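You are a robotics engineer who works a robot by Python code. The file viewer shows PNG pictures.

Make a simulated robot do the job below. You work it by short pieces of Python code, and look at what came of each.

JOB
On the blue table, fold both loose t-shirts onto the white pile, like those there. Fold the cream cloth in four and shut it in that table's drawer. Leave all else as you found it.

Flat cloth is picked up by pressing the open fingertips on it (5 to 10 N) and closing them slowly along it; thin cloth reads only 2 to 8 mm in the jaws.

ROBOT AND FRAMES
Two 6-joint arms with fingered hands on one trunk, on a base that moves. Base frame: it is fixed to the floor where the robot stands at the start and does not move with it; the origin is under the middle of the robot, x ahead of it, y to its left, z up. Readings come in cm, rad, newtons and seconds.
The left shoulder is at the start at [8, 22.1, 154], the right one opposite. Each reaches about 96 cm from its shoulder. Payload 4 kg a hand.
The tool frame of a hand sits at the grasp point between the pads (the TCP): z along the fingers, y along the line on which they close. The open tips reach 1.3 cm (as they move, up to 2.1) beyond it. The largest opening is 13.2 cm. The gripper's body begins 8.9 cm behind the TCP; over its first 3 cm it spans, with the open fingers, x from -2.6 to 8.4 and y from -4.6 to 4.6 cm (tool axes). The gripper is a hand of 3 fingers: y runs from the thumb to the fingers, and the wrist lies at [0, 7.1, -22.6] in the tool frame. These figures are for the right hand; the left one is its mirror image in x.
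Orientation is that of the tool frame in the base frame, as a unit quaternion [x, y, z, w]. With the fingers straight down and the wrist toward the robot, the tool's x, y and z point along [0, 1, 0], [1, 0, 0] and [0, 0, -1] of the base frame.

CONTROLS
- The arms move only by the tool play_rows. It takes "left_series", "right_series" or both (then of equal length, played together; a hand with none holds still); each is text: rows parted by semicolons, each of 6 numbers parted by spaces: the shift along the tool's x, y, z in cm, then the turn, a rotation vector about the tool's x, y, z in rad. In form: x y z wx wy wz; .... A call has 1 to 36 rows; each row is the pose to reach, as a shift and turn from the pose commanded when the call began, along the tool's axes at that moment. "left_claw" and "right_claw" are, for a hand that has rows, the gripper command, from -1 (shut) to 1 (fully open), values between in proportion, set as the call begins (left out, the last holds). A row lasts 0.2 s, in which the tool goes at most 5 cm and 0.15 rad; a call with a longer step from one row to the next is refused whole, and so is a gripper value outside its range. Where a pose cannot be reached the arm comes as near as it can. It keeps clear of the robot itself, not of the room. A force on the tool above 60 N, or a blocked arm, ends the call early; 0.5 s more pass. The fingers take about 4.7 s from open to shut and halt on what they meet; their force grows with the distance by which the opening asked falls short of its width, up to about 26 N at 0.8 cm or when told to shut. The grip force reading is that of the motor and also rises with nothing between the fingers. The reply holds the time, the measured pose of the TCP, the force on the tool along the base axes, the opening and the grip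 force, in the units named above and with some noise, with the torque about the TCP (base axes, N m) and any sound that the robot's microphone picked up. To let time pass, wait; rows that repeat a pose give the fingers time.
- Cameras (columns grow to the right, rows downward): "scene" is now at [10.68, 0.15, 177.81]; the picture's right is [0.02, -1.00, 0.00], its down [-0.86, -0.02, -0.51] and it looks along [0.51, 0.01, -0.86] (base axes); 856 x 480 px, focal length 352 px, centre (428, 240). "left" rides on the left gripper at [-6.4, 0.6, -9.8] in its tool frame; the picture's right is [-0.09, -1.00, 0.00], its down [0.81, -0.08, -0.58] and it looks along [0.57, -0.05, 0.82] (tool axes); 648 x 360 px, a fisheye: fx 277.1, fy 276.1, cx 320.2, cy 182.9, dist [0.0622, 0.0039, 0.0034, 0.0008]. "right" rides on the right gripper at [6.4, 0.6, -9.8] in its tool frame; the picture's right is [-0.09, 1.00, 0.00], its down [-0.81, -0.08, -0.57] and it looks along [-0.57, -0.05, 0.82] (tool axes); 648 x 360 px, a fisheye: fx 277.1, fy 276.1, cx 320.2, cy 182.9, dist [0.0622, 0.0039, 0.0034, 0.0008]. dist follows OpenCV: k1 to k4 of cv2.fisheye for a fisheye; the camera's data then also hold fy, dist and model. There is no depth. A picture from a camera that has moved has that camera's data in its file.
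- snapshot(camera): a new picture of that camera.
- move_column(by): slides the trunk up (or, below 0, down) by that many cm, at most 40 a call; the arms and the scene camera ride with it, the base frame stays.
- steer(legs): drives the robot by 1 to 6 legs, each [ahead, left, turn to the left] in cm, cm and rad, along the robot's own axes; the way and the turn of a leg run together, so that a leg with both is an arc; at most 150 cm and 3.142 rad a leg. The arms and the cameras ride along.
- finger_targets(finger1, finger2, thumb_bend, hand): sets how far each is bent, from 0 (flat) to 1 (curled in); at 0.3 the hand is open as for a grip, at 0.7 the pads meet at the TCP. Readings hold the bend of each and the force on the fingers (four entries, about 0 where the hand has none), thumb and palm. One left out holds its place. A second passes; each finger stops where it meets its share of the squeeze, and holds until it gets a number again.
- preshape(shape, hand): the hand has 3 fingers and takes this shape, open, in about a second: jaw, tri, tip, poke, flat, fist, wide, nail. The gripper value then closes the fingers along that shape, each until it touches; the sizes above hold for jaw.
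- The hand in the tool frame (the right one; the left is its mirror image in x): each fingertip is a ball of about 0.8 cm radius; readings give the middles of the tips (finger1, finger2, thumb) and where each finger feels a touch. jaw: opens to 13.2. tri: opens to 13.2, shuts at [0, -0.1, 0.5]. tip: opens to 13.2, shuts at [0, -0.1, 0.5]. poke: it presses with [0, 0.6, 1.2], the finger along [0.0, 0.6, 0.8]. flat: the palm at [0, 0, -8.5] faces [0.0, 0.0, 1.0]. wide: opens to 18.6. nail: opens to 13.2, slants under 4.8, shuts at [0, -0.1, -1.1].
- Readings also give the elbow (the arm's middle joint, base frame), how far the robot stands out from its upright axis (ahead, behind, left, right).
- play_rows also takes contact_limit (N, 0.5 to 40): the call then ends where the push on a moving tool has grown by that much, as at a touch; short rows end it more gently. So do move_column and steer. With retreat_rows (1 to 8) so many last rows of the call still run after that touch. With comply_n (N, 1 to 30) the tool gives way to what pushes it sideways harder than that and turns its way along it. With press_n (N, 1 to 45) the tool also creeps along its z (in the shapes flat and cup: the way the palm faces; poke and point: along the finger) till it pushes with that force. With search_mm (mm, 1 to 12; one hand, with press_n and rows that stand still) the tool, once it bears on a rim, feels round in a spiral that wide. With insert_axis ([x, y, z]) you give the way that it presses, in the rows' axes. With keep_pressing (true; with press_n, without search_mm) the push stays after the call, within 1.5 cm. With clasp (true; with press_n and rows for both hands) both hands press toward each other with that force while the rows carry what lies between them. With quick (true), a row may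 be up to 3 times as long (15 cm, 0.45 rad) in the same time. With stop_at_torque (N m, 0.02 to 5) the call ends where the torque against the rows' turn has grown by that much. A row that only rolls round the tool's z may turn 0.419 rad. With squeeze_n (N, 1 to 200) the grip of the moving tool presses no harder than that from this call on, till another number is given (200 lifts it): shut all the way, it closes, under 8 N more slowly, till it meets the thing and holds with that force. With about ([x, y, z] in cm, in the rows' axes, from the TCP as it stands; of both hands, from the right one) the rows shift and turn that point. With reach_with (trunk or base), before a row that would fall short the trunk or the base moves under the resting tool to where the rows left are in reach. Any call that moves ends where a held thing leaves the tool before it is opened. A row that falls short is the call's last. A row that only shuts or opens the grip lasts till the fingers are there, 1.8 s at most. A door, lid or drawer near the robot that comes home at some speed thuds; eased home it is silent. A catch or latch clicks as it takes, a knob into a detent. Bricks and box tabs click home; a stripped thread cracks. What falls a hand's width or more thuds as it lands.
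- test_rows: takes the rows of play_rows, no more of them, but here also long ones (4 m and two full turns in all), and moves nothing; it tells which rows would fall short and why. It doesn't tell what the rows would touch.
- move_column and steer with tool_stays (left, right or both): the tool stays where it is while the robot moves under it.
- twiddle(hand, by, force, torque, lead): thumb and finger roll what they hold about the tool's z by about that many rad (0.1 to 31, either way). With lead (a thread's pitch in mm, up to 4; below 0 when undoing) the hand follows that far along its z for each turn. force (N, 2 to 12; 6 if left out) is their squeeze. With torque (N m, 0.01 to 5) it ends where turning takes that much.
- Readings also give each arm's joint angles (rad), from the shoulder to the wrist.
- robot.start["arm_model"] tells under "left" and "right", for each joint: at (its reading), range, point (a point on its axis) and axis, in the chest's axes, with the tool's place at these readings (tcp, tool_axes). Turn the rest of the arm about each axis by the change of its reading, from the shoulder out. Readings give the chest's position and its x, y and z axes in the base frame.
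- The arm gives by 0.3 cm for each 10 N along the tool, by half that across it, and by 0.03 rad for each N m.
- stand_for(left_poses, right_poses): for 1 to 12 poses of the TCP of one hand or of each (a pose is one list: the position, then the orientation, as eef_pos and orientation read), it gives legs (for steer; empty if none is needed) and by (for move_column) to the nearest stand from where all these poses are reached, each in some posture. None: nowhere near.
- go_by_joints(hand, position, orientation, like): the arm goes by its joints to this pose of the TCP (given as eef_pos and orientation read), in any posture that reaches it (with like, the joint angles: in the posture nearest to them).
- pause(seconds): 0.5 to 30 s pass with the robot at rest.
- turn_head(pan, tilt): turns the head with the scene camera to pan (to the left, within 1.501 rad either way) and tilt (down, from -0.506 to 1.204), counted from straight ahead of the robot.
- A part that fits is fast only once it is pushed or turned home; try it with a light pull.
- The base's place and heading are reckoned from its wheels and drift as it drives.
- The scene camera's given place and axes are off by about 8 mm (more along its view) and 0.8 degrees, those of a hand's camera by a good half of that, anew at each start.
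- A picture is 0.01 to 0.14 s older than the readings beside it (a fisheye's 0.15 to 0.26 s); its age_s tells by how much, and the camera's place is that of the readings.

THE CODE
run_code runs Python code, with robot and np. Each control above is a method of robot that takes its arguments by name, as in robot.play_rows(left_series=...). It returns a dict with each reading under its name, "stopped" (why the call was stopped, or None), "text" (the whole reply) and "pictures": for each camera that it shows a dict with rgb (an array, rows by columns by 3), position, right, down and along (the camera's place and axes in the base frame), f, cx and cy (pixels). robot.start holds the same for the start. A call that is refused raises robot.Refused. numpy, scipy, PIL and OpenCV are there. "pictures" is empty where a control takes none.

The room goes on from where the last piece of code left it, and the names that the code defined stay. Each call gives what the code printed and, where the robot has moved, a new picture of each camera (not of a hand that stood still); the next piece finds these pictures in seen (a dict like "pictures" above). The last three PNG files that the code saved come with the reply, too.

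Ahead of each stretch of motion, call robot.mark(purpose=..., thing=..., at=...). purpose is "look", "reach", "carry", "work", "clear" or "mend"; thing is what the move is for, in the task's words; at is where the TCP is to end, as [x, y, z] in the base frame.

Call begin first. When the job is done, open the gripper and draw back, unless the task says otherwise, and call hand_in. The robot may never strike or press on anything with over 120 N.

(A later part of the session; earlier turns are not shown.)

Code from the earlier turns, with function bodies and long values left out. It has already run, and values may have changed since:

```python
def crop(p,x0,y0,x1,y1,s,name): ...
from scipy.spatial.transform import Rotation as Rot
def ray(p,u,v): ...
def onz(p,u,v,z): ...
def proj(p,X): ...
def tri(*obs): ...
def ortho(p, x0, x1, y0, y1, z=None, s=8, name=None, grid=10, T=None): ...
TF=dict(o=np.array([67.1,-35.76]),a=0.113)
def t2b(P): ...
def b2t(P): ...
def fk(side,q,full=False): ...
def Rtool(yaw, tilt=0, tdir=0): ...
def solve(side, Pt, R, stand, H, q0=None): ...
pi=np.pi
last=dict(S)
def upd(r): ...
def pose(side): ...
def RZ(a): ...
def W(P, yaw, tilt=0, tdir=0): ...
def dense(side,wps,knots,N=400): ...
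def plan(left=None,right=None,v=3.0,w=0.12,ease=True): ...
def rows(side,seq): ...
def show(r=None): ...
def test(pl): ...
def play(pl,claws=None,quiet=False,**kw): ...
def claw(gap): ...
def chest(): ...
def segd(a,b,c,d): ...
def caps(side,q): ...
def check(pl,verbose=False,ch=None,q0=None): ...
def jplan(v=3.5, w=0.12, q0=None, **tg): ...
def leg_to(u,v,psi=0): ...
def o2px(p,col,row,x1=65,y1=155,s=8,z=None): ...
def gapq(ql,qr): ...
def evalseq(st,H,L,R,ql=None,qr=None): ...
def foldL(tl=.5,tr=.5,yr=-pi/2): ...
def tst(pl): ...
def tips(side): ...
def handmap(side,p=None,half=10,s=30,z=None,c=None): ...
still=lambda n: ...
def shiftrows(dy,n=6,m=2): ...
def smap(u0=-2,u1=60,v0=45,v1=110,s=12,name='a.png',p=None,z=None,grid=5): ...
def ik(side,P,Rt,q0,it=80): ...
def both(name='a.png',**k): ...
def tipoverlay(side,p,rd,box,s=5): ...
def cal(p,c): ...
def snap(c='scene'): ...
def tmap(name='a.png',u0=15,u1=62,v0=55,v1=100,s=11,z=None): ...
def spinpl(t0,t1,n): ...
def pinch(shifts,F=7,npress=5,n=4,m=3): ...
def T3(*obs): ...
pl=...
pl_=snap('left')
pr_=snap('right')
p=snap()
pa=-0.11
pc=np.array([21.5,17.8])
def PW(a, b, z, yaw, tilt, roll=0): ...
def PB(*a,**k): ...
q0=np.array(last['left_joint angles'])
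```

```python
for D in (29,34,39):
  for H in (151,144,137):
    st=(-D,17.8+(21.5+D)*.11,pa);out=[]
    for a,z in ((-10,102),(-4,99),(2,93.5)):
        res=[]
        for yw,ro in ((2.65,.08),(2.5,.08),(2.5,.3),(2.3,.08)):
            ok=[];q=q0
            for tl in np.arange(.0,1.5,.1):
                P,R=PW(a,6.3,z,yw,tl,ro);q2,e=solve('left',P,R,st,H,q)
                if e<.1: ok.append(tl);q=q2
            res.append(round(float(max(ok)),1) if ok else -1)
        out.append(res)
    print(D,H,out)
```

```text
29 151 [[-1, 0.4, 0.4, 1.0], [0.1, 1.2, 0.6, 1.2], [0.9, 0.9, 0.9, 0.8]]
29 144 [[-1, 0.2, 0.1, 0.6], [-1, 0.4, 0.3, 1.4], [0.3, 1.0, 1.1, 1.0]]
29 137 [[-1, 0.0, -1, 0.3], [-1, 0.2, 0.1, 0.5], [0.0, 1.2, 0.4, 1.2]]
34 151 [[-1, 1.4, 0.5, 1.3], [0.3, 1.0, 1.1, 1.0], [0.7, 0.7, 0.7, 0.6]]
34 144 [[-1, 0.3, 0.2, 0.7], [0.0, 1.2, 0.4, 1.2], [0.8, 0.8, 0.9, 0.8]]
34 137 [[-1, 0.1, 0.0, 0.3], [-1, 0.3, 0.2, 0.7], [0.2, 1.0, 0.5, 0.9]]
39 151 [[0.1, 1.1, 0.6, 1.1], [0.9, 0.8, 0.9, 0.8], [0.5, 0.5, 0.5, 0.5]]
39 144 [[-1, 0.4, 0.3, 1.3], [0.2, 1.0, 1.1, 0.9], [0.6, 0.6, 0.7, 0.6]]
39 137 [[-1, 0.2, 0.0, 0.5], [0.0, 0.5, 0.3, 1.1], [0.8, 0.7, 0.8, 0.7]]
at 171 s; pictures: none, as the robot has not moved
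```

```python
r=upd(robot.steer(legs=[leg_to(-31,17.8+52.5*.11,pa)]));show(r);print(b2t(chest()[0]))
ortho(snap(),-5,45,-5,45,s=16,T=t2b,z=89.3,grid=5,name='b.png')
def pair(a,z,yaw,tilt,b=0,hw=6.2): return PB(a,b+hw,z,yaw,tilt,.08),PB(a,b-hw,z,-yaw,tilt,.08)
def plan2(lst,**k):
    return plan(left=[x[0] for x in lst],right=[x[1] for x in lst],**k)
pl=plan2([pair(-1,107,2.45,.45),pair(-8,105,2.35,.95)],v=2,w=.09)
check(pl)
if tst(pl): play(pl)
pl_=snap('left');pr_=snap('right')
```

```text
t 173.8 stopped: None
  left T [ 29.3   20.82 109.04] yaw 2.53 z [-0.01 -0.08 -1.  ] F [0.1, -1.8, 0.0] gap 1.61 gf 25.9 ff [0.0, 0.1, 0.0, 0.0, 0.1, 0.0]
  right T [ 27.59   8.29 108.99] yaw -2.83 z [ 0.01  0.08 -1.  ] F [0.0, 2.8, -1.3] gap 1.76 gf 26.2 ff [0.0, 0.0, 0.1, 0.0, 0.0, 0.2]
[-30.88  22.38 150.99]
left rows 14 maxerr 0.22@13 margins [1.64 1.5  0.8  2.2  0.01 0.  ] qend [-0.14  0.4   0.    1.39  0.67 -2.    3.  ] maxdq 0.07
right rows 14 maxerr 0.87@13 margins [1.64 1.48 0.78 2.2  0.04 0.  ] qend [-0.2   0.43  0.    1.36  0.67 -1.96  3.  ] maxdq 0.06
arm gap min 5.0@6
['right hand would fall short: row 12, 13, 14 (row 12: joint 6 at its end (1 is at the shoulder); short by 1.2 cm and 0.087 rad; another posture of the arm reaches the last pose; with reach_with the robot looks for a place from which the rows are in reach)']
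at 174 s; pictures: scene, right, left, b.png
```

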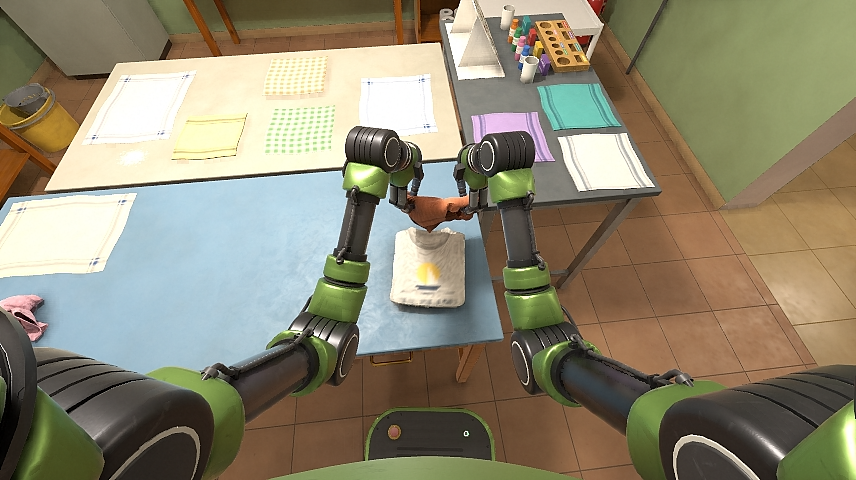

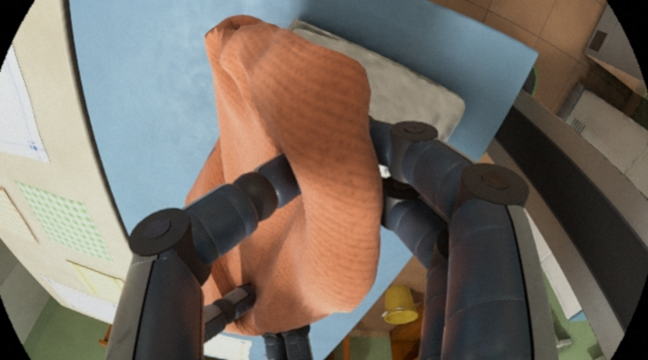

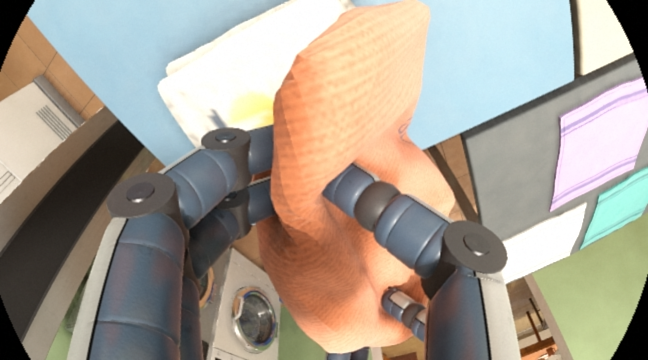

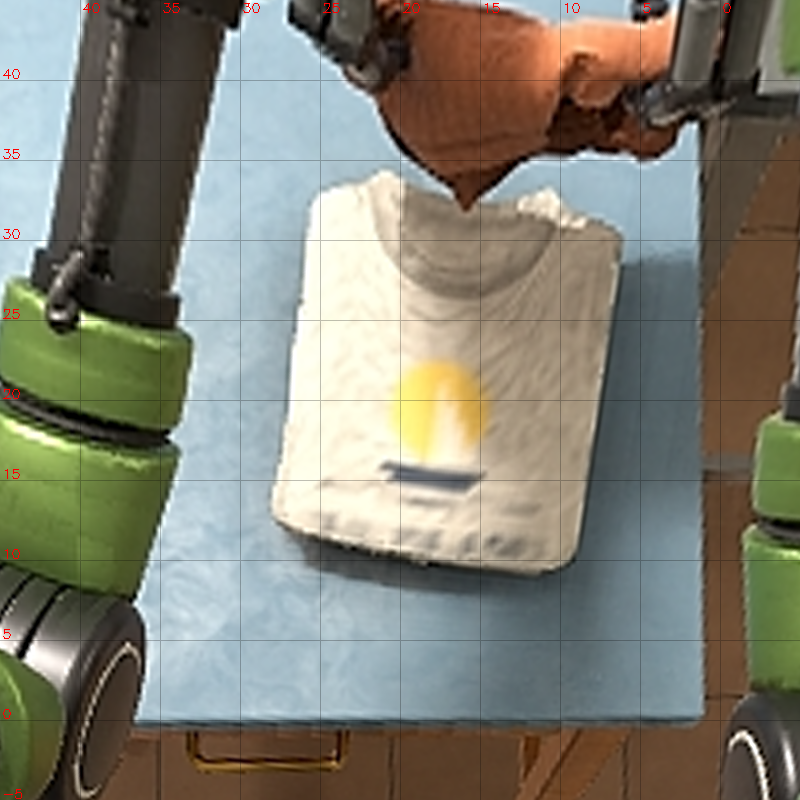

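```python
pc=np.array([21.3,17.4])
pl=plan2([pair(-1,106.5,2.42,.45,-.6),pair(-7.5,104.3,2.28,.9,-.6)],v=2,w=.09)
check(pl)
if tst(pl): play(pl)
ortho(snap(),-5,45,-5,45,s=16,T=t2b,z=90,grid=5,name='b.png');
```

```text
left rows 13 maxerr 0.01@12 margins [1.63 1.5  0.8  2.17 0.05 0.05] qend [-0.16  0.4   0.    1.39  0.69 -1.96  2.95] maxdq 0.07
right rows 13 maxerr 0.01@12 margins [1.65 1.48 0.78 2.17 0.06 0.02] qend [-0.18  0.41  0.    1.37  0.69 -1.95  2.95] maxdq 0.06
arm gap min 5.0@12
['every row is in reach']
t 176.9 stopped: None
  left T [ 14.47  23.93 104.31] yaw 2.00 z [-0.79  0.01 -0.62] F [0.3, -2.7, -0.3] gap 1.41 gf 26.3 ff [0.0, 0.0, 0.0, 0.0, 0.0, 0.1]
  right T [ 13.13  11.62 104.33] yaw -2.22 z [-0.77  0.16 -0.62] F [2.5, 6.6, 0.1] gap 1.69 gf 25.7 ff [0.1, 0.0, 0.0, 0.0, 0.1, 0.0]
  | left joints allow a turn about the tool's z of: [0.349, 0.0] | right joints allow a turn about the tool's z of: [0.0, -0.349]
at 177 s; pictures: scene, right, left, b.png
```

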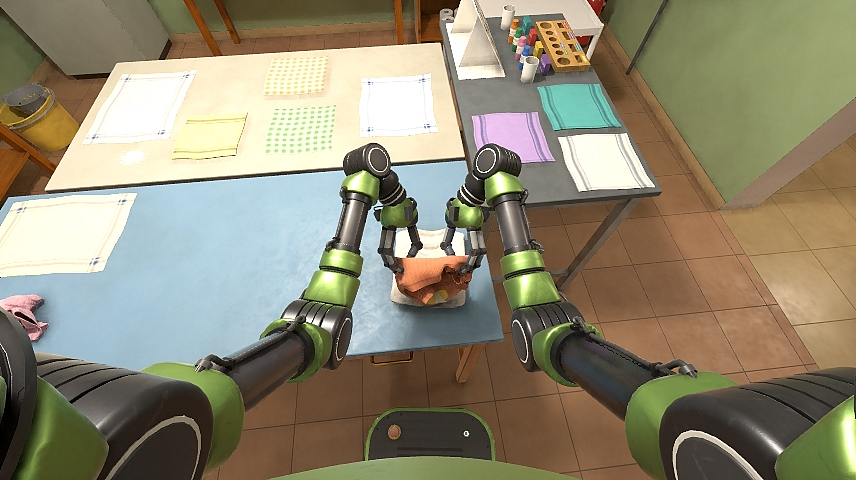

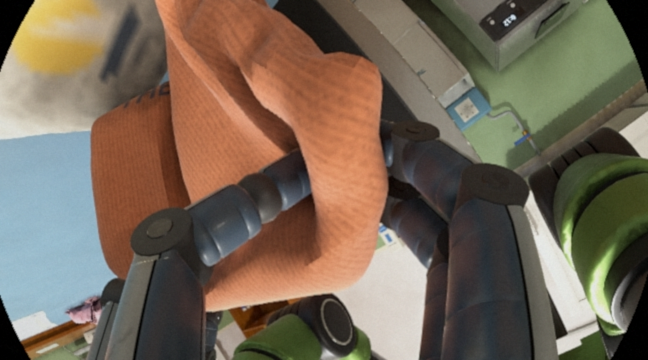

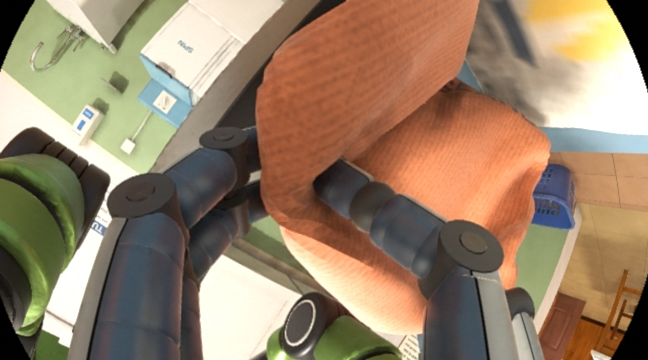

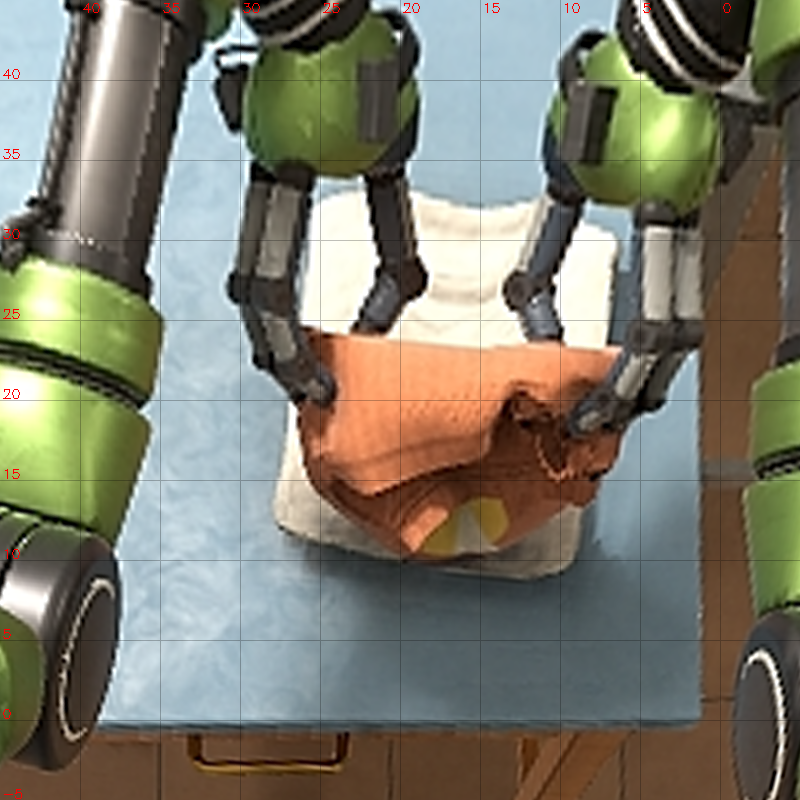

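```python
pl_=snap('left');pr_=snap('right')
print('mid',T3((pl_,455,82),(pr_,168,84)))
for z in (90,91,92,93,94): print(z,'R corner',b2t(onz(pl_,549,148,z)),'L corner',b2t(onz(pr_,94,122,z)))
print('boat',T3((pl_,517,28),(pr_,122,55)))
```

```text
mid (array([12.8 , 18.31, 92.64]), array([0.4, 0.4]))
90 R corner [14.93  7.31 90.  ] L corner [17.18 24.53 90.  ]
91 R corner [15.52  8.56 91.  ] L corner [17.49 23.4  91.  ]
92 R corner [16.12  9.81 92.  ] L corner [17.79 22.28 92.  ]
93 R corner [16.72 11.06 93.  ] L corner [18.09 21.15 93.  ]
94 R corner [17.31 12.31 94.  ] L corner [18.4  20.03 94.  ]
boat (array([16.07, 18.54, 88.76]), array([0.37, 0.37]))
at 177 s; pictures: none, as the robot has not moved
```

```python
q0=np.array(last['left_joint angles'])
for yw,ro in ((2.7,.08),(2.7,0),(2.8,0)):
  print('yaw',yw,'roll',ro)
  for z in (103,99,94):
    out=[]
    for d in (48,52,56,60,64,68):
        ok=[];q=q0
        for tl in np.arange(.0,1.3,.1):
            P=np.array([d,6,z]);R=Rot.from_rotvec([0,tl,0]).as_matrix()@Rtool(yw,ro,-pi/2)
            q2,e=solve('left',P,R,(0,0,0),151,q)
            if e<.1: ok.append(round(float(tl),1));q=q2
        out.append((d,(min(ok),max(ok)) if ok else None))
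    print(z,out)
```

```text
yaw 2.7 roll 0.08
103 [(48, None), (52, None), (56, (0.0, 0.0)), (60, (0.0, 0.2)), (64, (0.0, 0.6)), (68, (0.0, 0.5))]
99 [(48, None), (52, None), (56, (0.0, 0.1)), (60, (0.0, 0.7)), (64, (0.0, 0.6)), (68, (0.0, 0.4))]
94 [(48, None), (52, (0.0, 0.2)), (56, (0.0, 0.8)), (60, (0.0, 0.6)), (64, (0.0, 0.5)), (68, (0.0, 0.3))]
yaw 2.7 roll 0
103 [(48, None), (52, None), (56, None), (60, (0.0, 0.8)), (64, (0.0, 0.6)), (68, (0.0, 0.5))]
99 [(48, None), (52, None), (56, (0.0, 0.9)), (60, (0.0, 0.7)), (64, (0.0, 0.6)), (68, (0.0, 0.4))]
94 [(48, None), (52, (0.9, 0.9)), (56, (0.0, 0.8)), (60, (0.0, 0.6)), (64, (0.0, 0.5)), (68, (0.0, 0.3))]
yaw 2.8 roll 0
103 [(48, None), (52, None), (56, None), (60, None), (64, None), (68, None)]
99 [(48, None), (52, None), (56, None), (60, None), (64, None), (68, None)]
94 [(48, None), (52, None), (56, None), (60, None), (64, None), (68, (0.3, 0.3))]
at 177 s; pictures: none, as the robot has not moved
```

```python
r=upd(robot.steer(legs=[[-13,0,0]],tool_stays='both'));show(r)
def pair(a,z,yaw,tilt,b=0,hw=6.1,ro=0): return PB(a,b+hw,z,yaw,tilt,ro),PB(a,b-hw,z,-yaw,tilt,ro)
pl=plan2([pair(-7.5,104,2.64,.75,-.3)],v=2,w=.09)
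check(pl)
if tst(pl): play(pl)
pl_=snap('left');pr_=snap('right')
ortho(snap(),-5,45,-5,45,s=16,T=t2b,z=90,grid=5,name='b.png');
```

```text
t 180.7 stopped: None
  left T [ 14.42  23.95 104.14] yaw 2.00 z [-0.79  0.01 -0.62] F [0.1, -2.5, -0.5] gap 1.41 gf 26.1 ff [0.1, 0.0, 0.0, 0.1, 0.1, 0.1]
  right T [ 13.07  11.7  104.18] yaw -2.21 z [-0.77  0.16 -0.62] F [1.3, 6.9, 0.0] gap 1.69 gf 25.9 ff [0.0, 0.0, 0.1, 0.0, 0.0, 0.0]
left rows 7 maxerr 0.02@0 margins [1.67 1.27 0.5  2.26 0.31 0.01] qend [-0.19  0.73  0.    0.93  0.33 -1.7   3.  ] maxdq 0.12
right rows 7 maxerr 0.02@1 margins [1.65 1.25 0.46 2.26 0.32 0.  ] qend [-0.21  0.75  0.    0.9   0.33 -1.68  3.  ] maxdq 0.13
arm gap min 3.2@6
['every row is in reach']
t 182.5 stopped: None
  left T [ 14.29  24.02 104.09] yaw 2.39 z [-0.68  0.07 -0.73] F [0.6, -1.3, -0.3] gap 1.41 gf 25.5 ff [0.1, 0.0, 0.0, 0.0, 0.0, 0.0]
  right T [ 12.97  11.86 104.12] yaw -2.61 z [-0.67  0.08 -0.73] F [1.1, 4.8, 0.3] gap 1.67 gf 26.1 ff [0.0, 0.0, 0.1, 0.1, 0.0, 0.0]
  | left joints allow a turn about the tool's z of: [0.873, 0.0] | right joints allow a turn about the tool's z of: [0.0, -0.873]
at 183 s; pictures: scene, right, left, b.png
```

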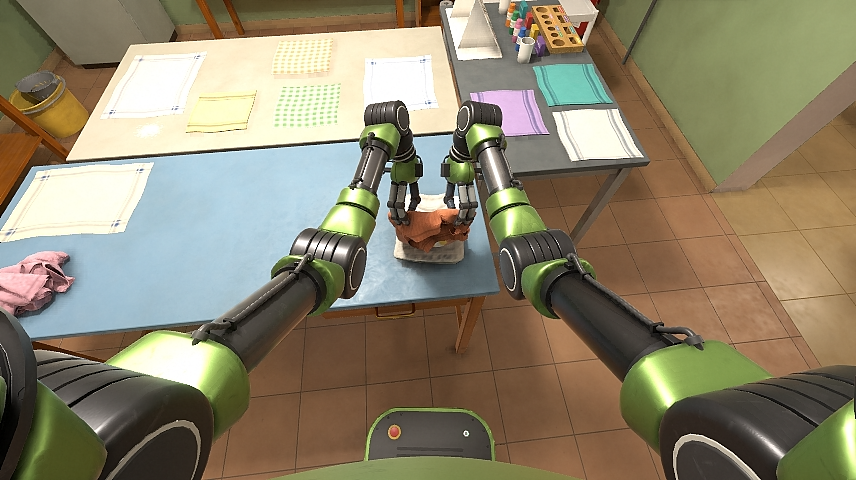

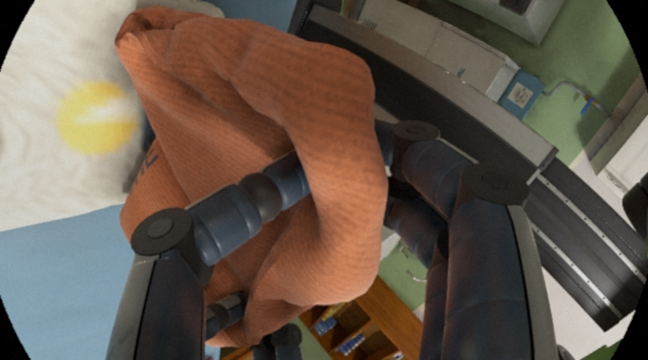

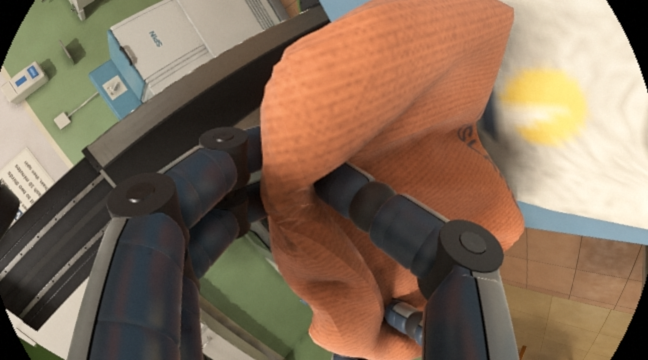

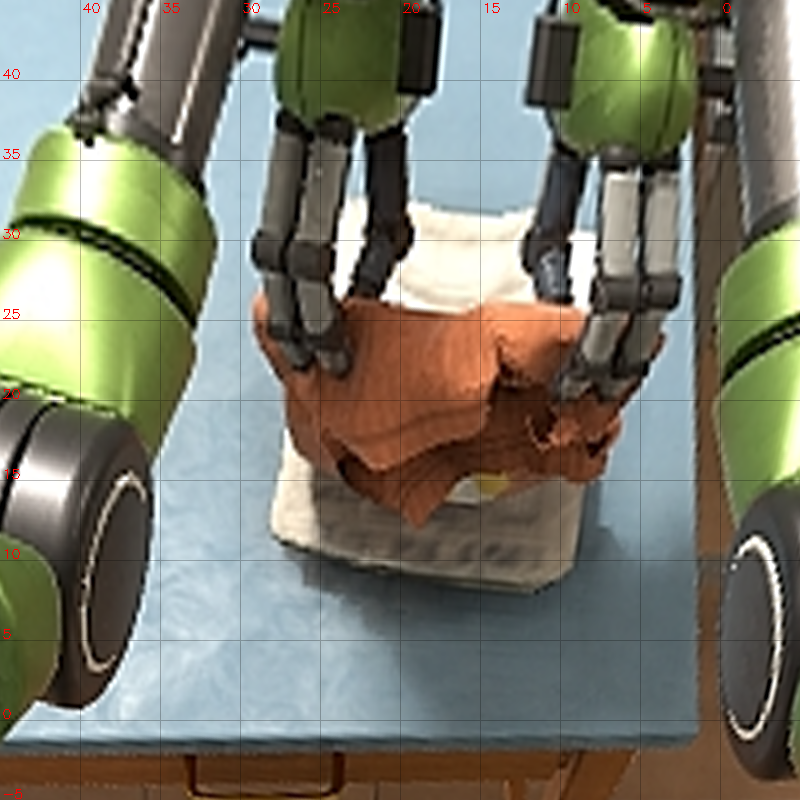

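```python
print('sun',T3((pl_,545,105),(pr_,95,118)))
print('mid',T3((pl_,470,130),(pr_,152,150)))
print('L corner',T3((pl_,512,12),(pr_,122,220)))
print('R corner',T3((pl_,522,222),(pr_,117,40)))
print('pile sun from scene earlier: (19.4,17.6) at 89.3')
```

```text
sun (array([20.42, 17.87, 87.61]), array([0.03, 0.03]))
mid (array([16.27, 18.73, 92.44]), array([0.53, 0.53]))
L corner (array([20.07, 25.83, 91.81]), array([0.02, 0.02]))
R corner (array([18.85, 10.24, 92.77]), array([0.03, 0.03]))
pile sun from scene earlier: (19.4,17.6) at 89.3
at 183 s; pictures: none, as the robot has not moved
```

```python
r=upd(robot.steer(legs=[[-10,0,0]]))
def shift2(d,v=1.5,**k):
    D=RZ(TF['a'])@np.array(d,float)
    return plan(left=[(pose('left')[0]+D,pose('left')[1])],right=[(pose('right')[0]+D,pose('right')[1])],v=v,**k)
pl=shift2([0,0,-5.3]);check(pl)
if tst(pl): play(pl)
r=upd(robot.steer(legs=[[7,0,0]]));show(r)
crop(snap(),370,160,500,260,8,'a.png')
```

```text
left rows 6 maxerr 0.02@5 margins [1.68 1.41 0.7  2.53 0.32 0.01] qend [-0.19  0.76  0.    0.73  0.33 -1.54  2.94] maxdq 0.05
right rows 6 maxerr 0.02@5 margins [1.66 1.4  0.68 2.53 0.34 0.  ] qend [-0.21  0.77  0.    0.71  0.33 -1.52  2.95] maxdq 0.05
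arm gap min 3.3@0
['every row is in reach']
t 187.1 stopped: None
  left T [ 4.3  25.39 98.78] yaw 2.39 z [-0.68  0.07 -0.73] F [0.2, -1.5, 0.1] gap 1.41 gf 25.6 ff [0.0, 0.0, 0.0, 0.1, 0.0, 0.0]
  right T [ 3.   13.21 98.84] yaw -2.61 z [-0.68  0.08 -0.73] F [1.8, 5.8, 0.3] gap 1.65 gf 25.2 ff [0.1, 0.1, 0.0, 0.0, 0.1, 0.1]
  | left joints allow a turn about the tool's z of: [0.524, 0.0] | right joints allow a turn about the tool's z of: [0.0, -0.524]
t 189.2 stopped: None
  left T [11.1  24.59 98.85] yaw 2.39 z [-0.68  0.07 -0.73] F [0.7, -0.7, -0.7] gap 1.41 gf 25.9 ff [0.1, 0.1, 0.0, 0.1, 0.1, 0.0]
  right T [ 9.84 12.46 98.91] yaw -2.61 z [-0.67  0.08 -0.74] F [2.0, 4.4, -0.2] gap 1.65 gf 26.5 ff [0.0, 0.0, 0.1, 0.0, 0.0, 0.1]
at 189 s; pictures: scene, right, left, a.png
```

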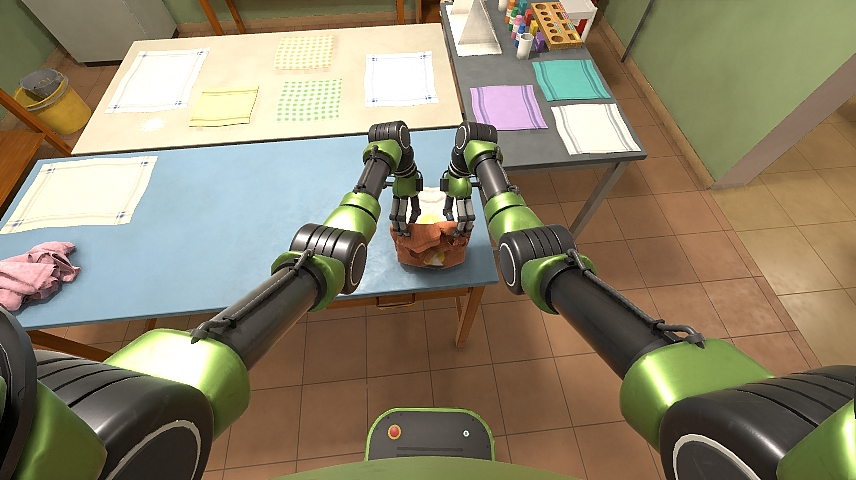

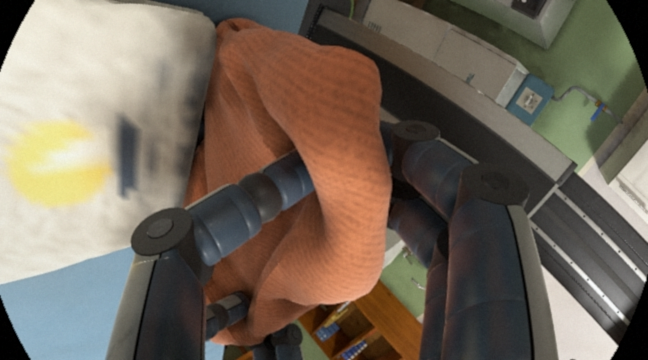

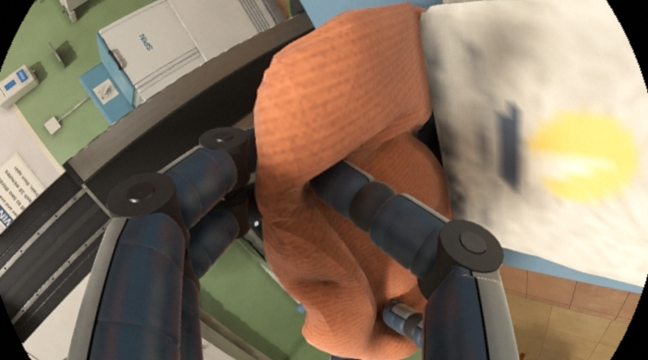

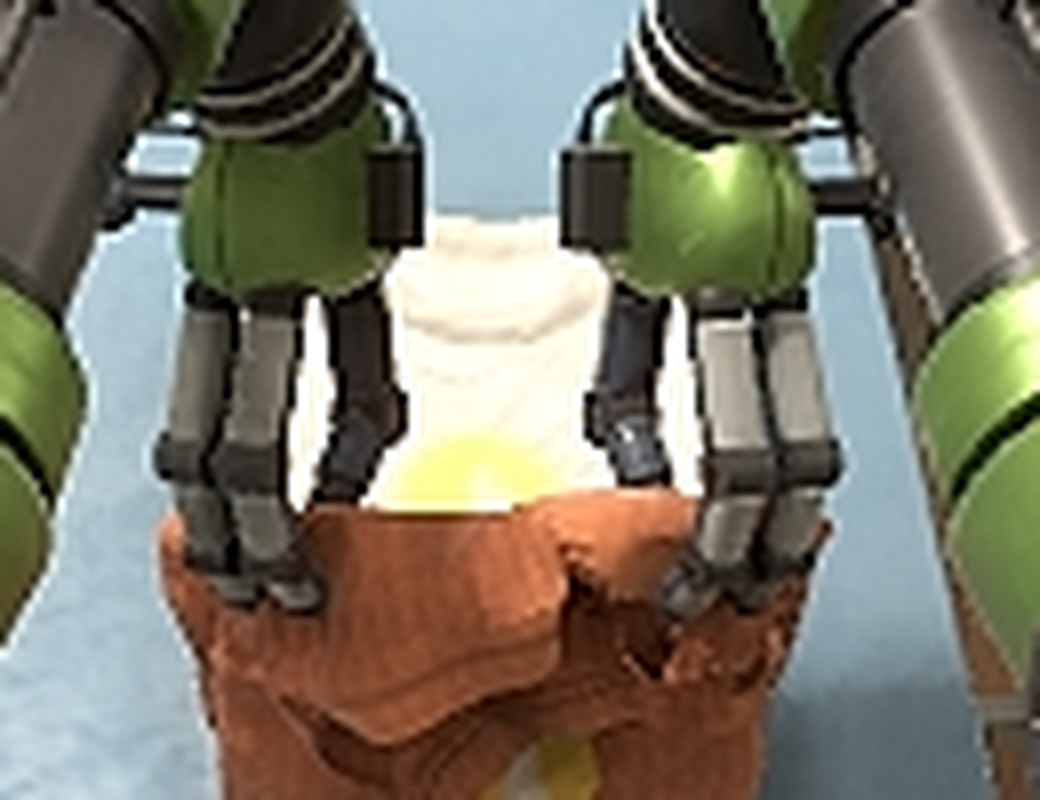

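```python
r=upd(robot.steer(legs=[[9,0,0]]));show(r)
pl=shift2([1,-.1,-3.3]);check(pl)
if tst(pl): play(pl)
tmap(u0=0,u1=42,v0=-2,v1=36,s=13,z=90.5)
```

```text
t 191.4 stopped: None
  left T [20.   23.77 98.78] yaw 2.40 z [-0.68  0.07 -0.73] F [0.3, -1.4, -0.5] gap 1.41 gf 26.3 ff [0.1, 0.1, 0.1, 0.0, 0.1, 0.0]
  right T [18.82 11.65 98.87] yaw -2.61 z [-0.67  0.07 -0.73] F [2.5, 4.9, -0.2] gap 1.65 gf 26.3 ff [0.0, 0.1, 0.0, 0.0, 0.0, 0.1]
left rows 5 maxerr 1.46@4 margins [1.67 1.25 0.33 2.52 0.5  0.07] qend [-0.19  0.91  0.    0.36  0.34 -1.3   2.86] maxdq 0.12
right rows 5 maxerr 3.06@4 margins [1.66 1.23 0.33 2.52 0.52 0.07] qend [-0.21  0.93  0.    0.36  0.35 -1.28  2.86] maxdq 0.14
arm gap min 2.8@4
['every row is in reach']
t 193.4 stopped: None
  left T [21.3  23.6  95.35] yaw 2.40 z [-0.68  0.07 -0.73] F [0.2, -1.1, 0.0] gap 1.41 gf 26.2 ff [0.1, 0.0, 0.0, 0.0, 0.0, 0.1]
  right T [19.98 11.53 95.53] yaw -2.60 z [-0.68  0.07 -0.73] F [1.7, 4.1, 0.1] gap 1.65 gf 25.7 ff [0.0, 0.0, 0.0, 0.0, 0.0, 0.1]
  | left joints allow a turn about the tool's z of: [0.0, -0.175] | right joints allow a turn about the tool's z of: [0.175, 0.0]
at 193 s; pictures: scene, right, left, a.png
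```

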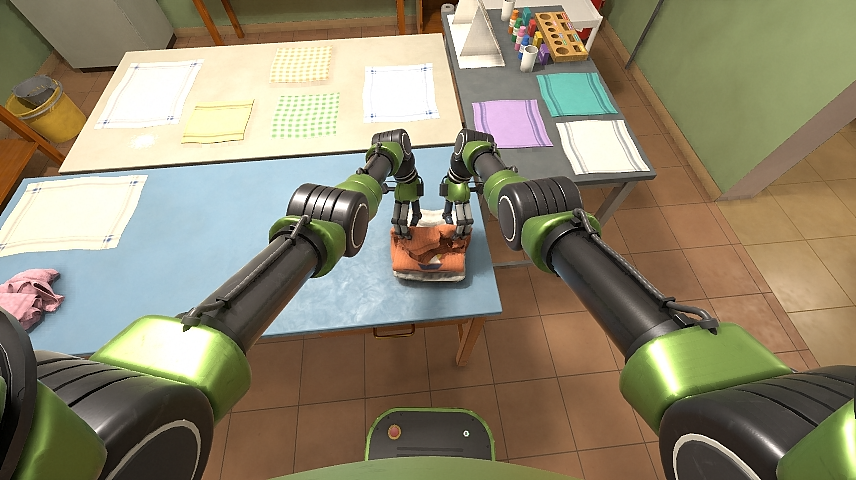

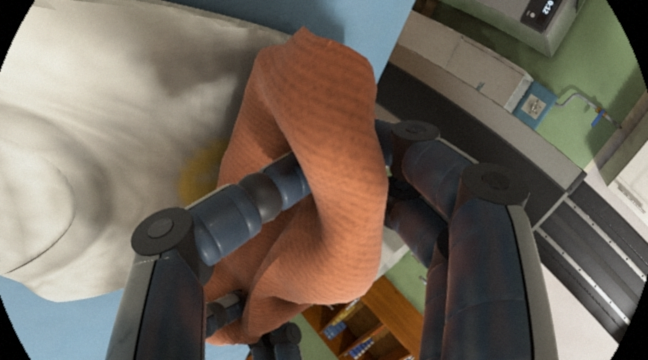

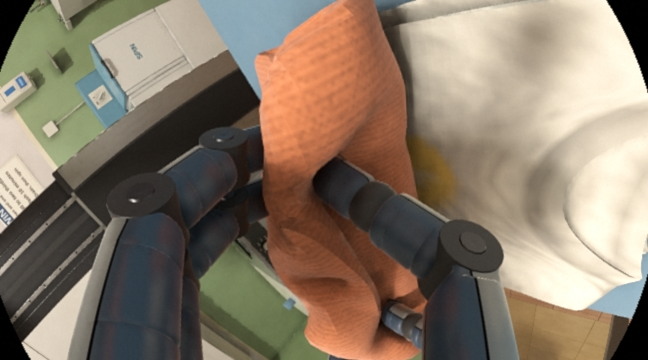

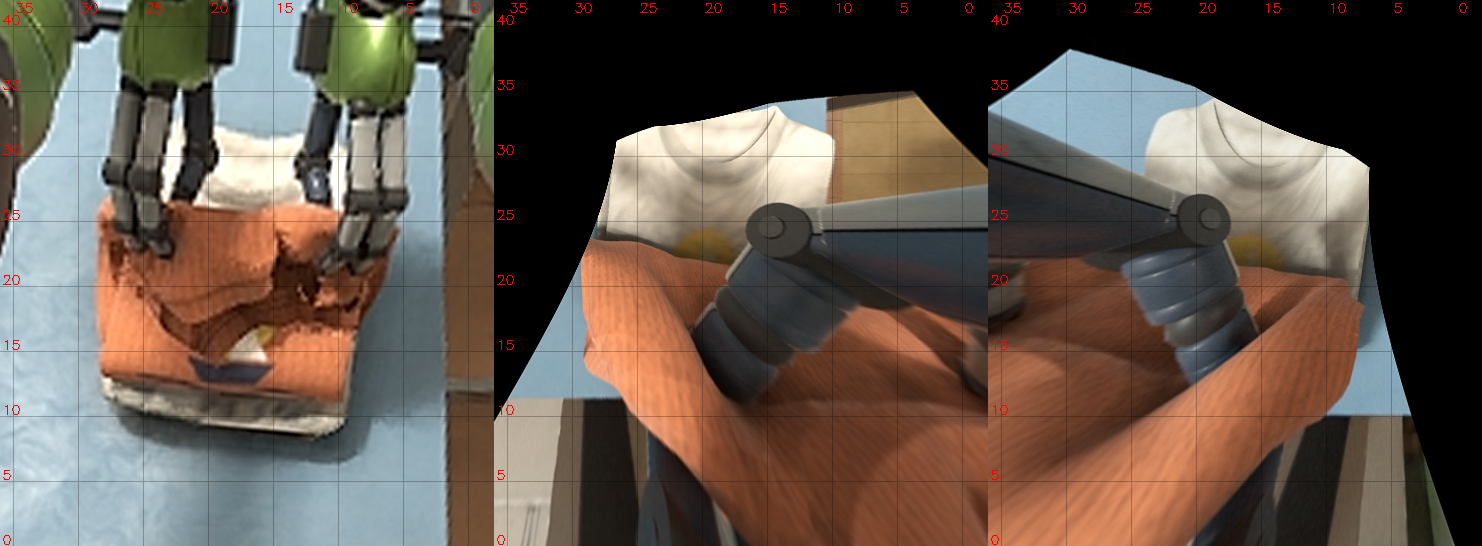

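```python
pl=plan2([pair(-.5,94.3,2.64,.6,0.1)],v=1.5,w=.08);check(pl)
if tst(pl): play(pl,quiet=True)
robot.mark(purpose='clear',thing='orange t-shirt',at=list(t2b([36,22,99])))
r=upd(robot.play_rows(left_series=still(1),right_series=still(1),left_claw=claw(7),right_claw=claw(7)));show(r)
crop(snap(),370,180,500,300,8,'a.png');print(b2t(tips('left')),b2t(tips('right')))
```

```text
left rows 2 maxerr 0.01@0 margins [1.67 1.38 0.54 2.54 0.66 0.12] qend [-0.2   0.7   0.    0.74  0.31 -1.35  2.88] maxdq 0.17
right rows 2 maxerr 0.01@0 margins [1.65 1.36 0.51 2.54 0.67 0.1 ] qend [-0.22  0.71  0.    0.72  0.31 -1.34  2.9 ] maxdq 0.17
arm gap min 3.2@0
['every row is in reach']
t 196.7 stopped: None
  left T [21.25 23.66 94.38] yaw 2.45 z [-0.56  0.06 -0.82] F [0.4, 0.5, -0.1] gap 7.02 gf 0.0 ff [0.1, 0.0, 0.0, 0.0, 0.0, 0.0]
  right T [20.02 11.54 94.4 ] yaw -2.67 z [-0.56  0.06 -0.82] F [1.4, 2.9, -0.6] gap 7.11 gf 0.1 ff [0.0, 0.0, 0.0, 0.0, 0.1, 0.1]
  | left_mean force: [0.48, 0.19, 0.25] | right_mean force: [1.44, 3.43, 0.02] | left joints allow a turn about the tool's z of: [0.524, 0.0] | right joints allow a turn about the tool's z of: [0.0, -0.524]
[[18.67 27.11 95.84]
 [17.48 25.09 96.38]
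 [24.04 21.25 91.85]] [[16.74  8.78 95.79]
 [15.92 10.96 96.54]
 [23.16 13.31 91.83]]
at 197 s; pictures: scene, right, left, a.png
```

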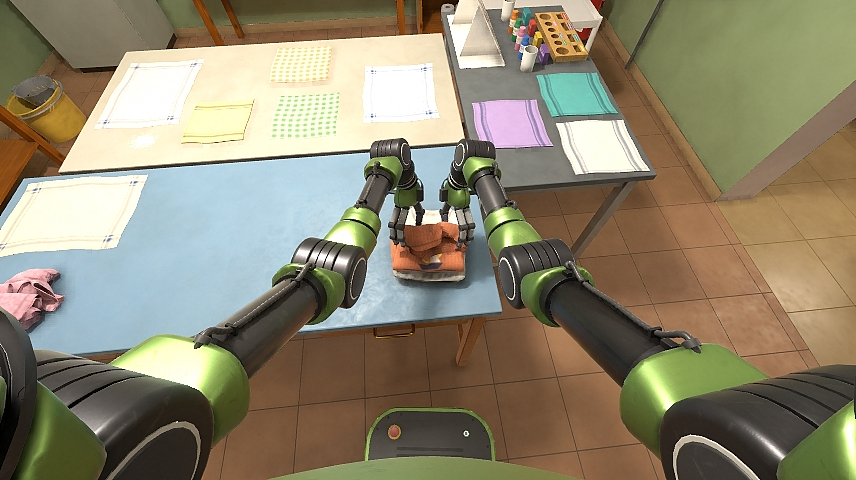

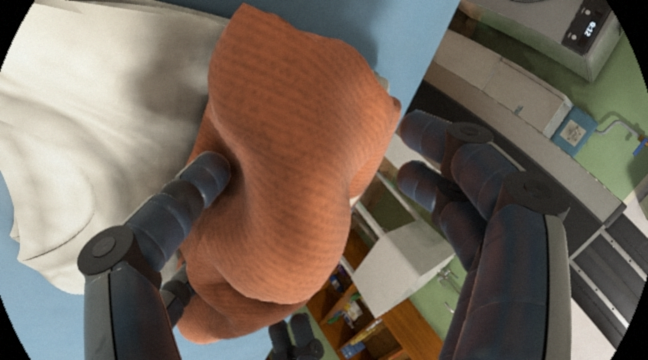

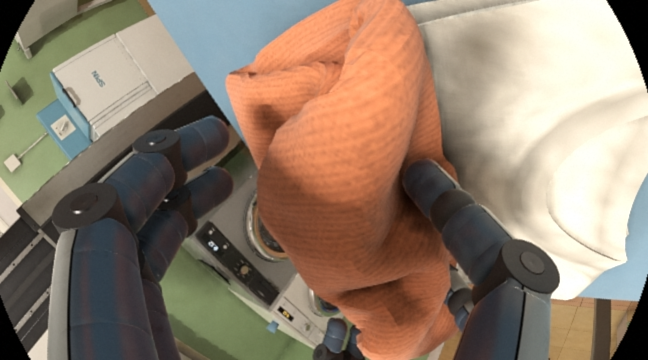

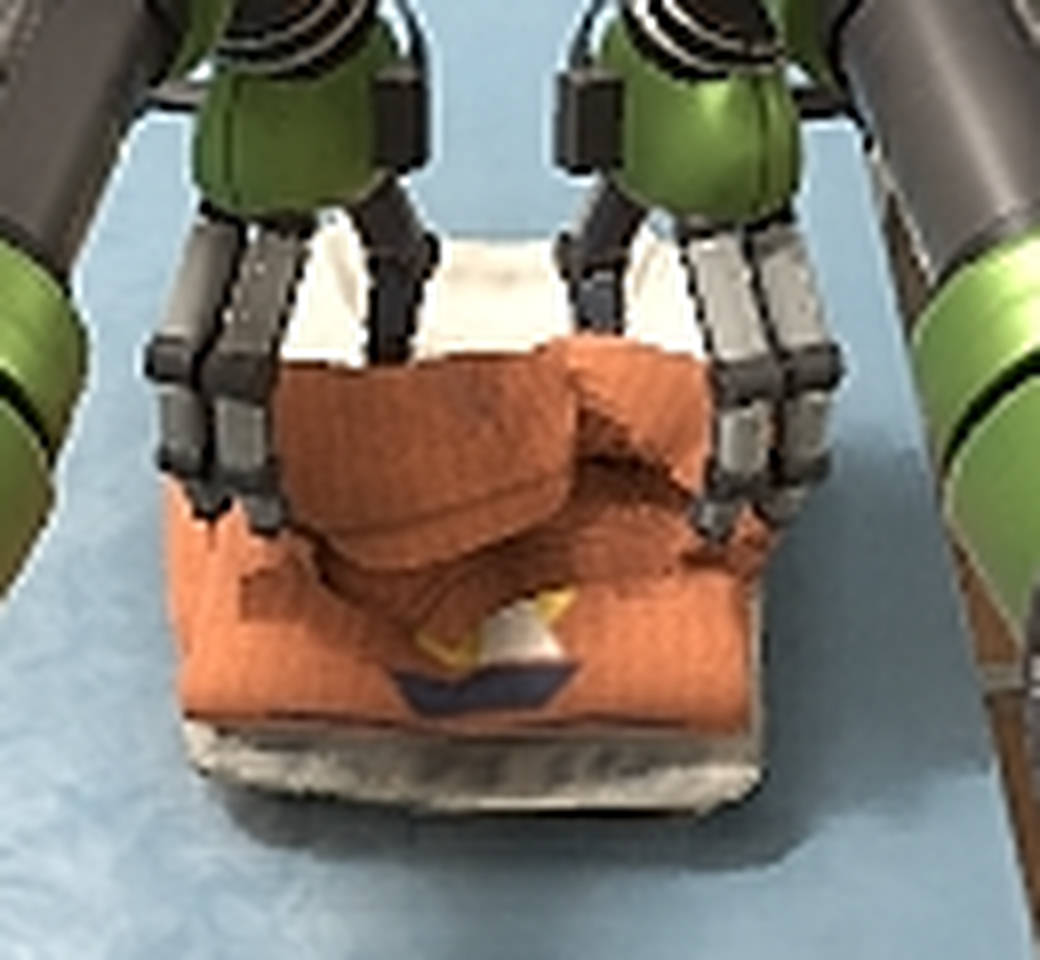

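```python
p=snap();pl_=snap('left');pr_=snap('right')
print('sun check (collar of white)',T3((p,370+490/8,180+243/8),(pl_,628,225)))
for nm,(a,b) in dict(rimL=(245,600),hemtip=(390,570),peak=(450,655),rimR=(690,552),nearL=(185,700),nearR=(750,715),boat=(490,690),rolltop=(430,362)).items():
    print(nm,[ (z,b2t(onz(p,370+a/8-.5,180+b/8-.5,z))[:2].round(1).tolist()) for z in (90.5,92,94,96)])
print('left cam corner',[b2t(onz(pl_,228,76,z)) for z in (90,91,92,93)])
print('right cam corner',[b2t(onz(pr_,401,105,z)) for z in (90,91,92,93)])
crop(pl_,170,0,500,360,3,'a.png');crop(pr_,150,0,480,360,3,'b.png')
```

```text
sun check (collar of white) (array([33.06, 15.92, 89.12]), array([0.68, 0.68]))
rimL [(90.5, [17.5, 26.0]), (92, [16.7, 25.9]), (94, [15.7, 25.8]), (96, [14.6, 25.8])]
hemtip [(90.5, [18.3, 21.0]), (92, [17.4, 21.0]), (94, [16.3, 21.1]), (96, [15.2, 21.1])]
peak [(90.5, [14.8, 19.3]), (92, [14.1, 19.3]), (94, [13.1, 19.4]), (96, [12.1, 19.5])]
rimR [(90.5, [18.0, 10.7]), (92, [17.2, 10.9]), (94, [16.1, 11.2]), (96, [15.0, 11.5])]
nearL [(90.5, [14.0, 28.2]), (92, [13.2, 28.1]), (94, [12.2, 27.9]), (96, [11.2, 27.8])]
nearR [(90.5, [11.7, 9.6]), (92, [11.0, 9.8]), (94, [10.1, 10.1]), (96, [9.2, 10.4])]
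boat [(90.5, [13.4, 18.0]), (92, [12.7, 18.1]), (94, [11.7, 18.2]), (96, [10.7, 18.3])]
rolltop [(90.5, [26.5, 18.9]), (92, [25.6, 19.0]), (94, [24.3, 19.1]), (96, [23.0, 19.2])]
left cam corner [array([13.22, 28.97, 90.  ]), array([14.72, 28.92, 91.  ]), array([16.22, 28.87, 92.  ]), array([17.71, 28.82, 93.  ])]
right cam corner [array([ 9.8 , 10.58, 90.  ]), array([11.3 , 10.09, 91.  ]), array([12.8 ,  9.61, 92.  ]), array([14.29,  9.12, 93.  ])]
at 197 s; pictures: a.png, b.png
```

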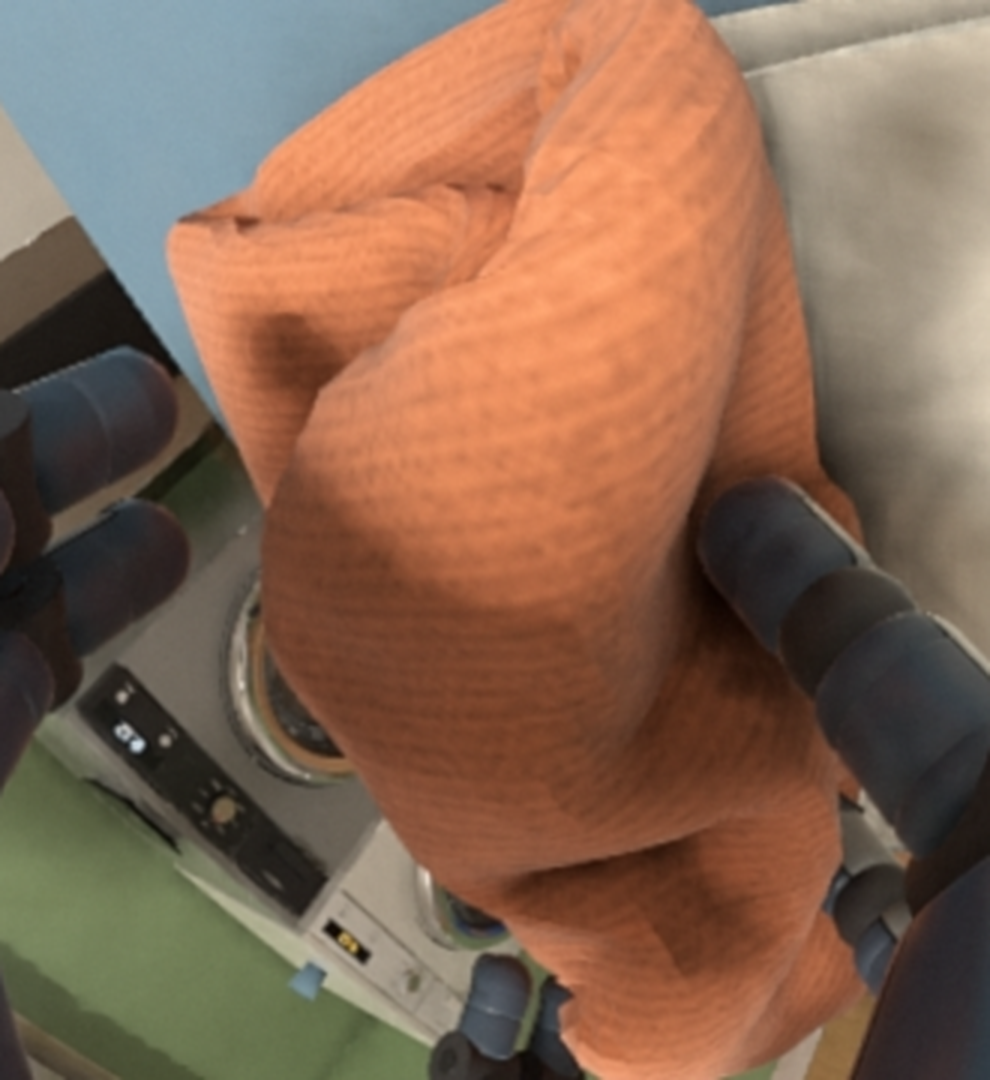

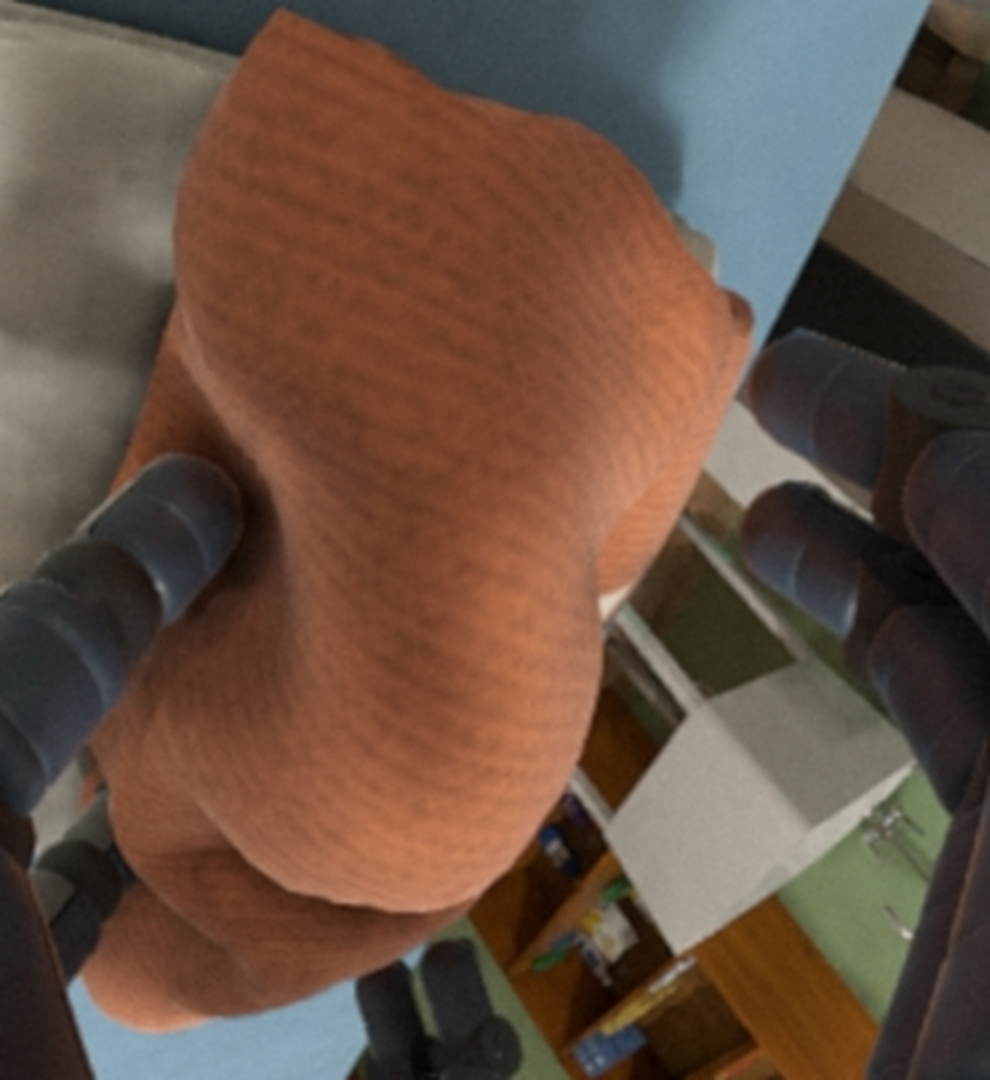

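```python
robot.mark(purpose='work',thing='orange t-shirt',at=list(t2b([36,22,94])))
pl=plan2([pair(-1,94.8,2.68,.25,.3,5.8),pair(-1,93.7,2.72,0,.3,5.6)],v=1.5,w=.09);check(pl)
if tst(pl):
    play(pl,claws=dict(left=claw(10),right=claw(10)));print(b2t(tips('left')),b2t(tips('right')))
    pl=plan2([pair(1.5,93.7,2.72,0,.3,5.6),pair(4.5,94.3,2.72,-.08,.3,5.6)],v=1.2);check(pl)
    play(pl,claws=dict(left=claw(7),right=claw(7)));print(b2t(tips('left')),b2t(tips('right')))
crop(snap(),370,180,500,300,8,'a.png')
```

```text
left rows 9 maxerr 0.02@8 margins [1.59 1.38 0.82 2.57 0.64 0.03] qend [-0.28  0.23  0.    1.49  0.11 -1.02  2.98] maxdq 0.16
right rows 9 maxerr 0.23@8 margins [1.56 1.39 0.8  2.57 0.65 0.  ] qend [-0.31  0.24  0.    1.47  0.08 -1.01  3.  ] maxdq 0.16
arm gap min 2.2@8
['every row is in reach']
t 199.1 stopped: None
  left T [20.91 23.4  93.77] yaw 2.61 z [ 0.  0. -1.] F [0.3, -0.3, 0.5] gap 9.9 gf 0.1 ff [0.1, 0.0, 0.1, 0.0, 0.0, 0.1]
  right T [19.59 12.22 93.67] yaw -2.82 z [ 0.  0. -1.] F [0.1, 0.2, -0.4] gap 10.14 gf 0.0 ff [0.0, 0.0, 0.1, 0.1, 0.0, 0.1]
  | left joints allow a turn about the tool's z of: [2.094, 0.0] | right joints allow a turn about the tool's z of: [0.0, -2.269]
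[[16.58 27.31 93.26]
 [15.29 25.32 93.26]
 [26.05 20.46 93.38]] [[14.52  9.26 93.14]
 [13.61 11.57 93.08]
 [25.17 14.01 93.32]]
left rows 7 maxerr 0.02@0 margins [1.59 1.39 1.1  2.74 0.99 0.03] qend [-0.26  0.33  0.    1.34  0.11 -0.9   2.93] maxdq 0.04
right rows 7 maxerr 0.02@4 margins [1.56 1.4  1.12 2.76 1.   0.  ] qend [-0.29  0.34  0.    1.32  0.09 -0.89  2.97] maxdq 0.04
arm gap min 2.2@3
t 201.0 stopped: None
  left T [26.35 22.79 94.29] yaw 2.61 z [ 0.08 -0.01 -1.  ] F [-0.1, -0.4, 0.1] gap 6.97 gf 0.1 ff [0.0, 0.0, 0.0, 0.1, 0.1, 0.0]
  right T [25.21 11.64 94.33] yaw -2.83 z [ 0.08 -0.01 -1.  ] F [-0.6, 0.3, -0.6] gap 2.75 gf 0.6 ff [0.0, 0.0, 0.0, 0.1, 0.0, 0.1]
  | left joints allow a turn about the tool's z of: [2.793, 0.0] | right joints allow a turn about the tool's z of: [0.0, -2.443]
[[23.31 25.96 93.59]
 [22.11 23.93 93.37]
 [30.21 20.56 94.22]] [[23.67  9.89 93.82]
 [22.99 12.21 93.78]
 [27.28 12.25 94.2 ]]
at 201 s; pictures: scene, right, left, a.png
```

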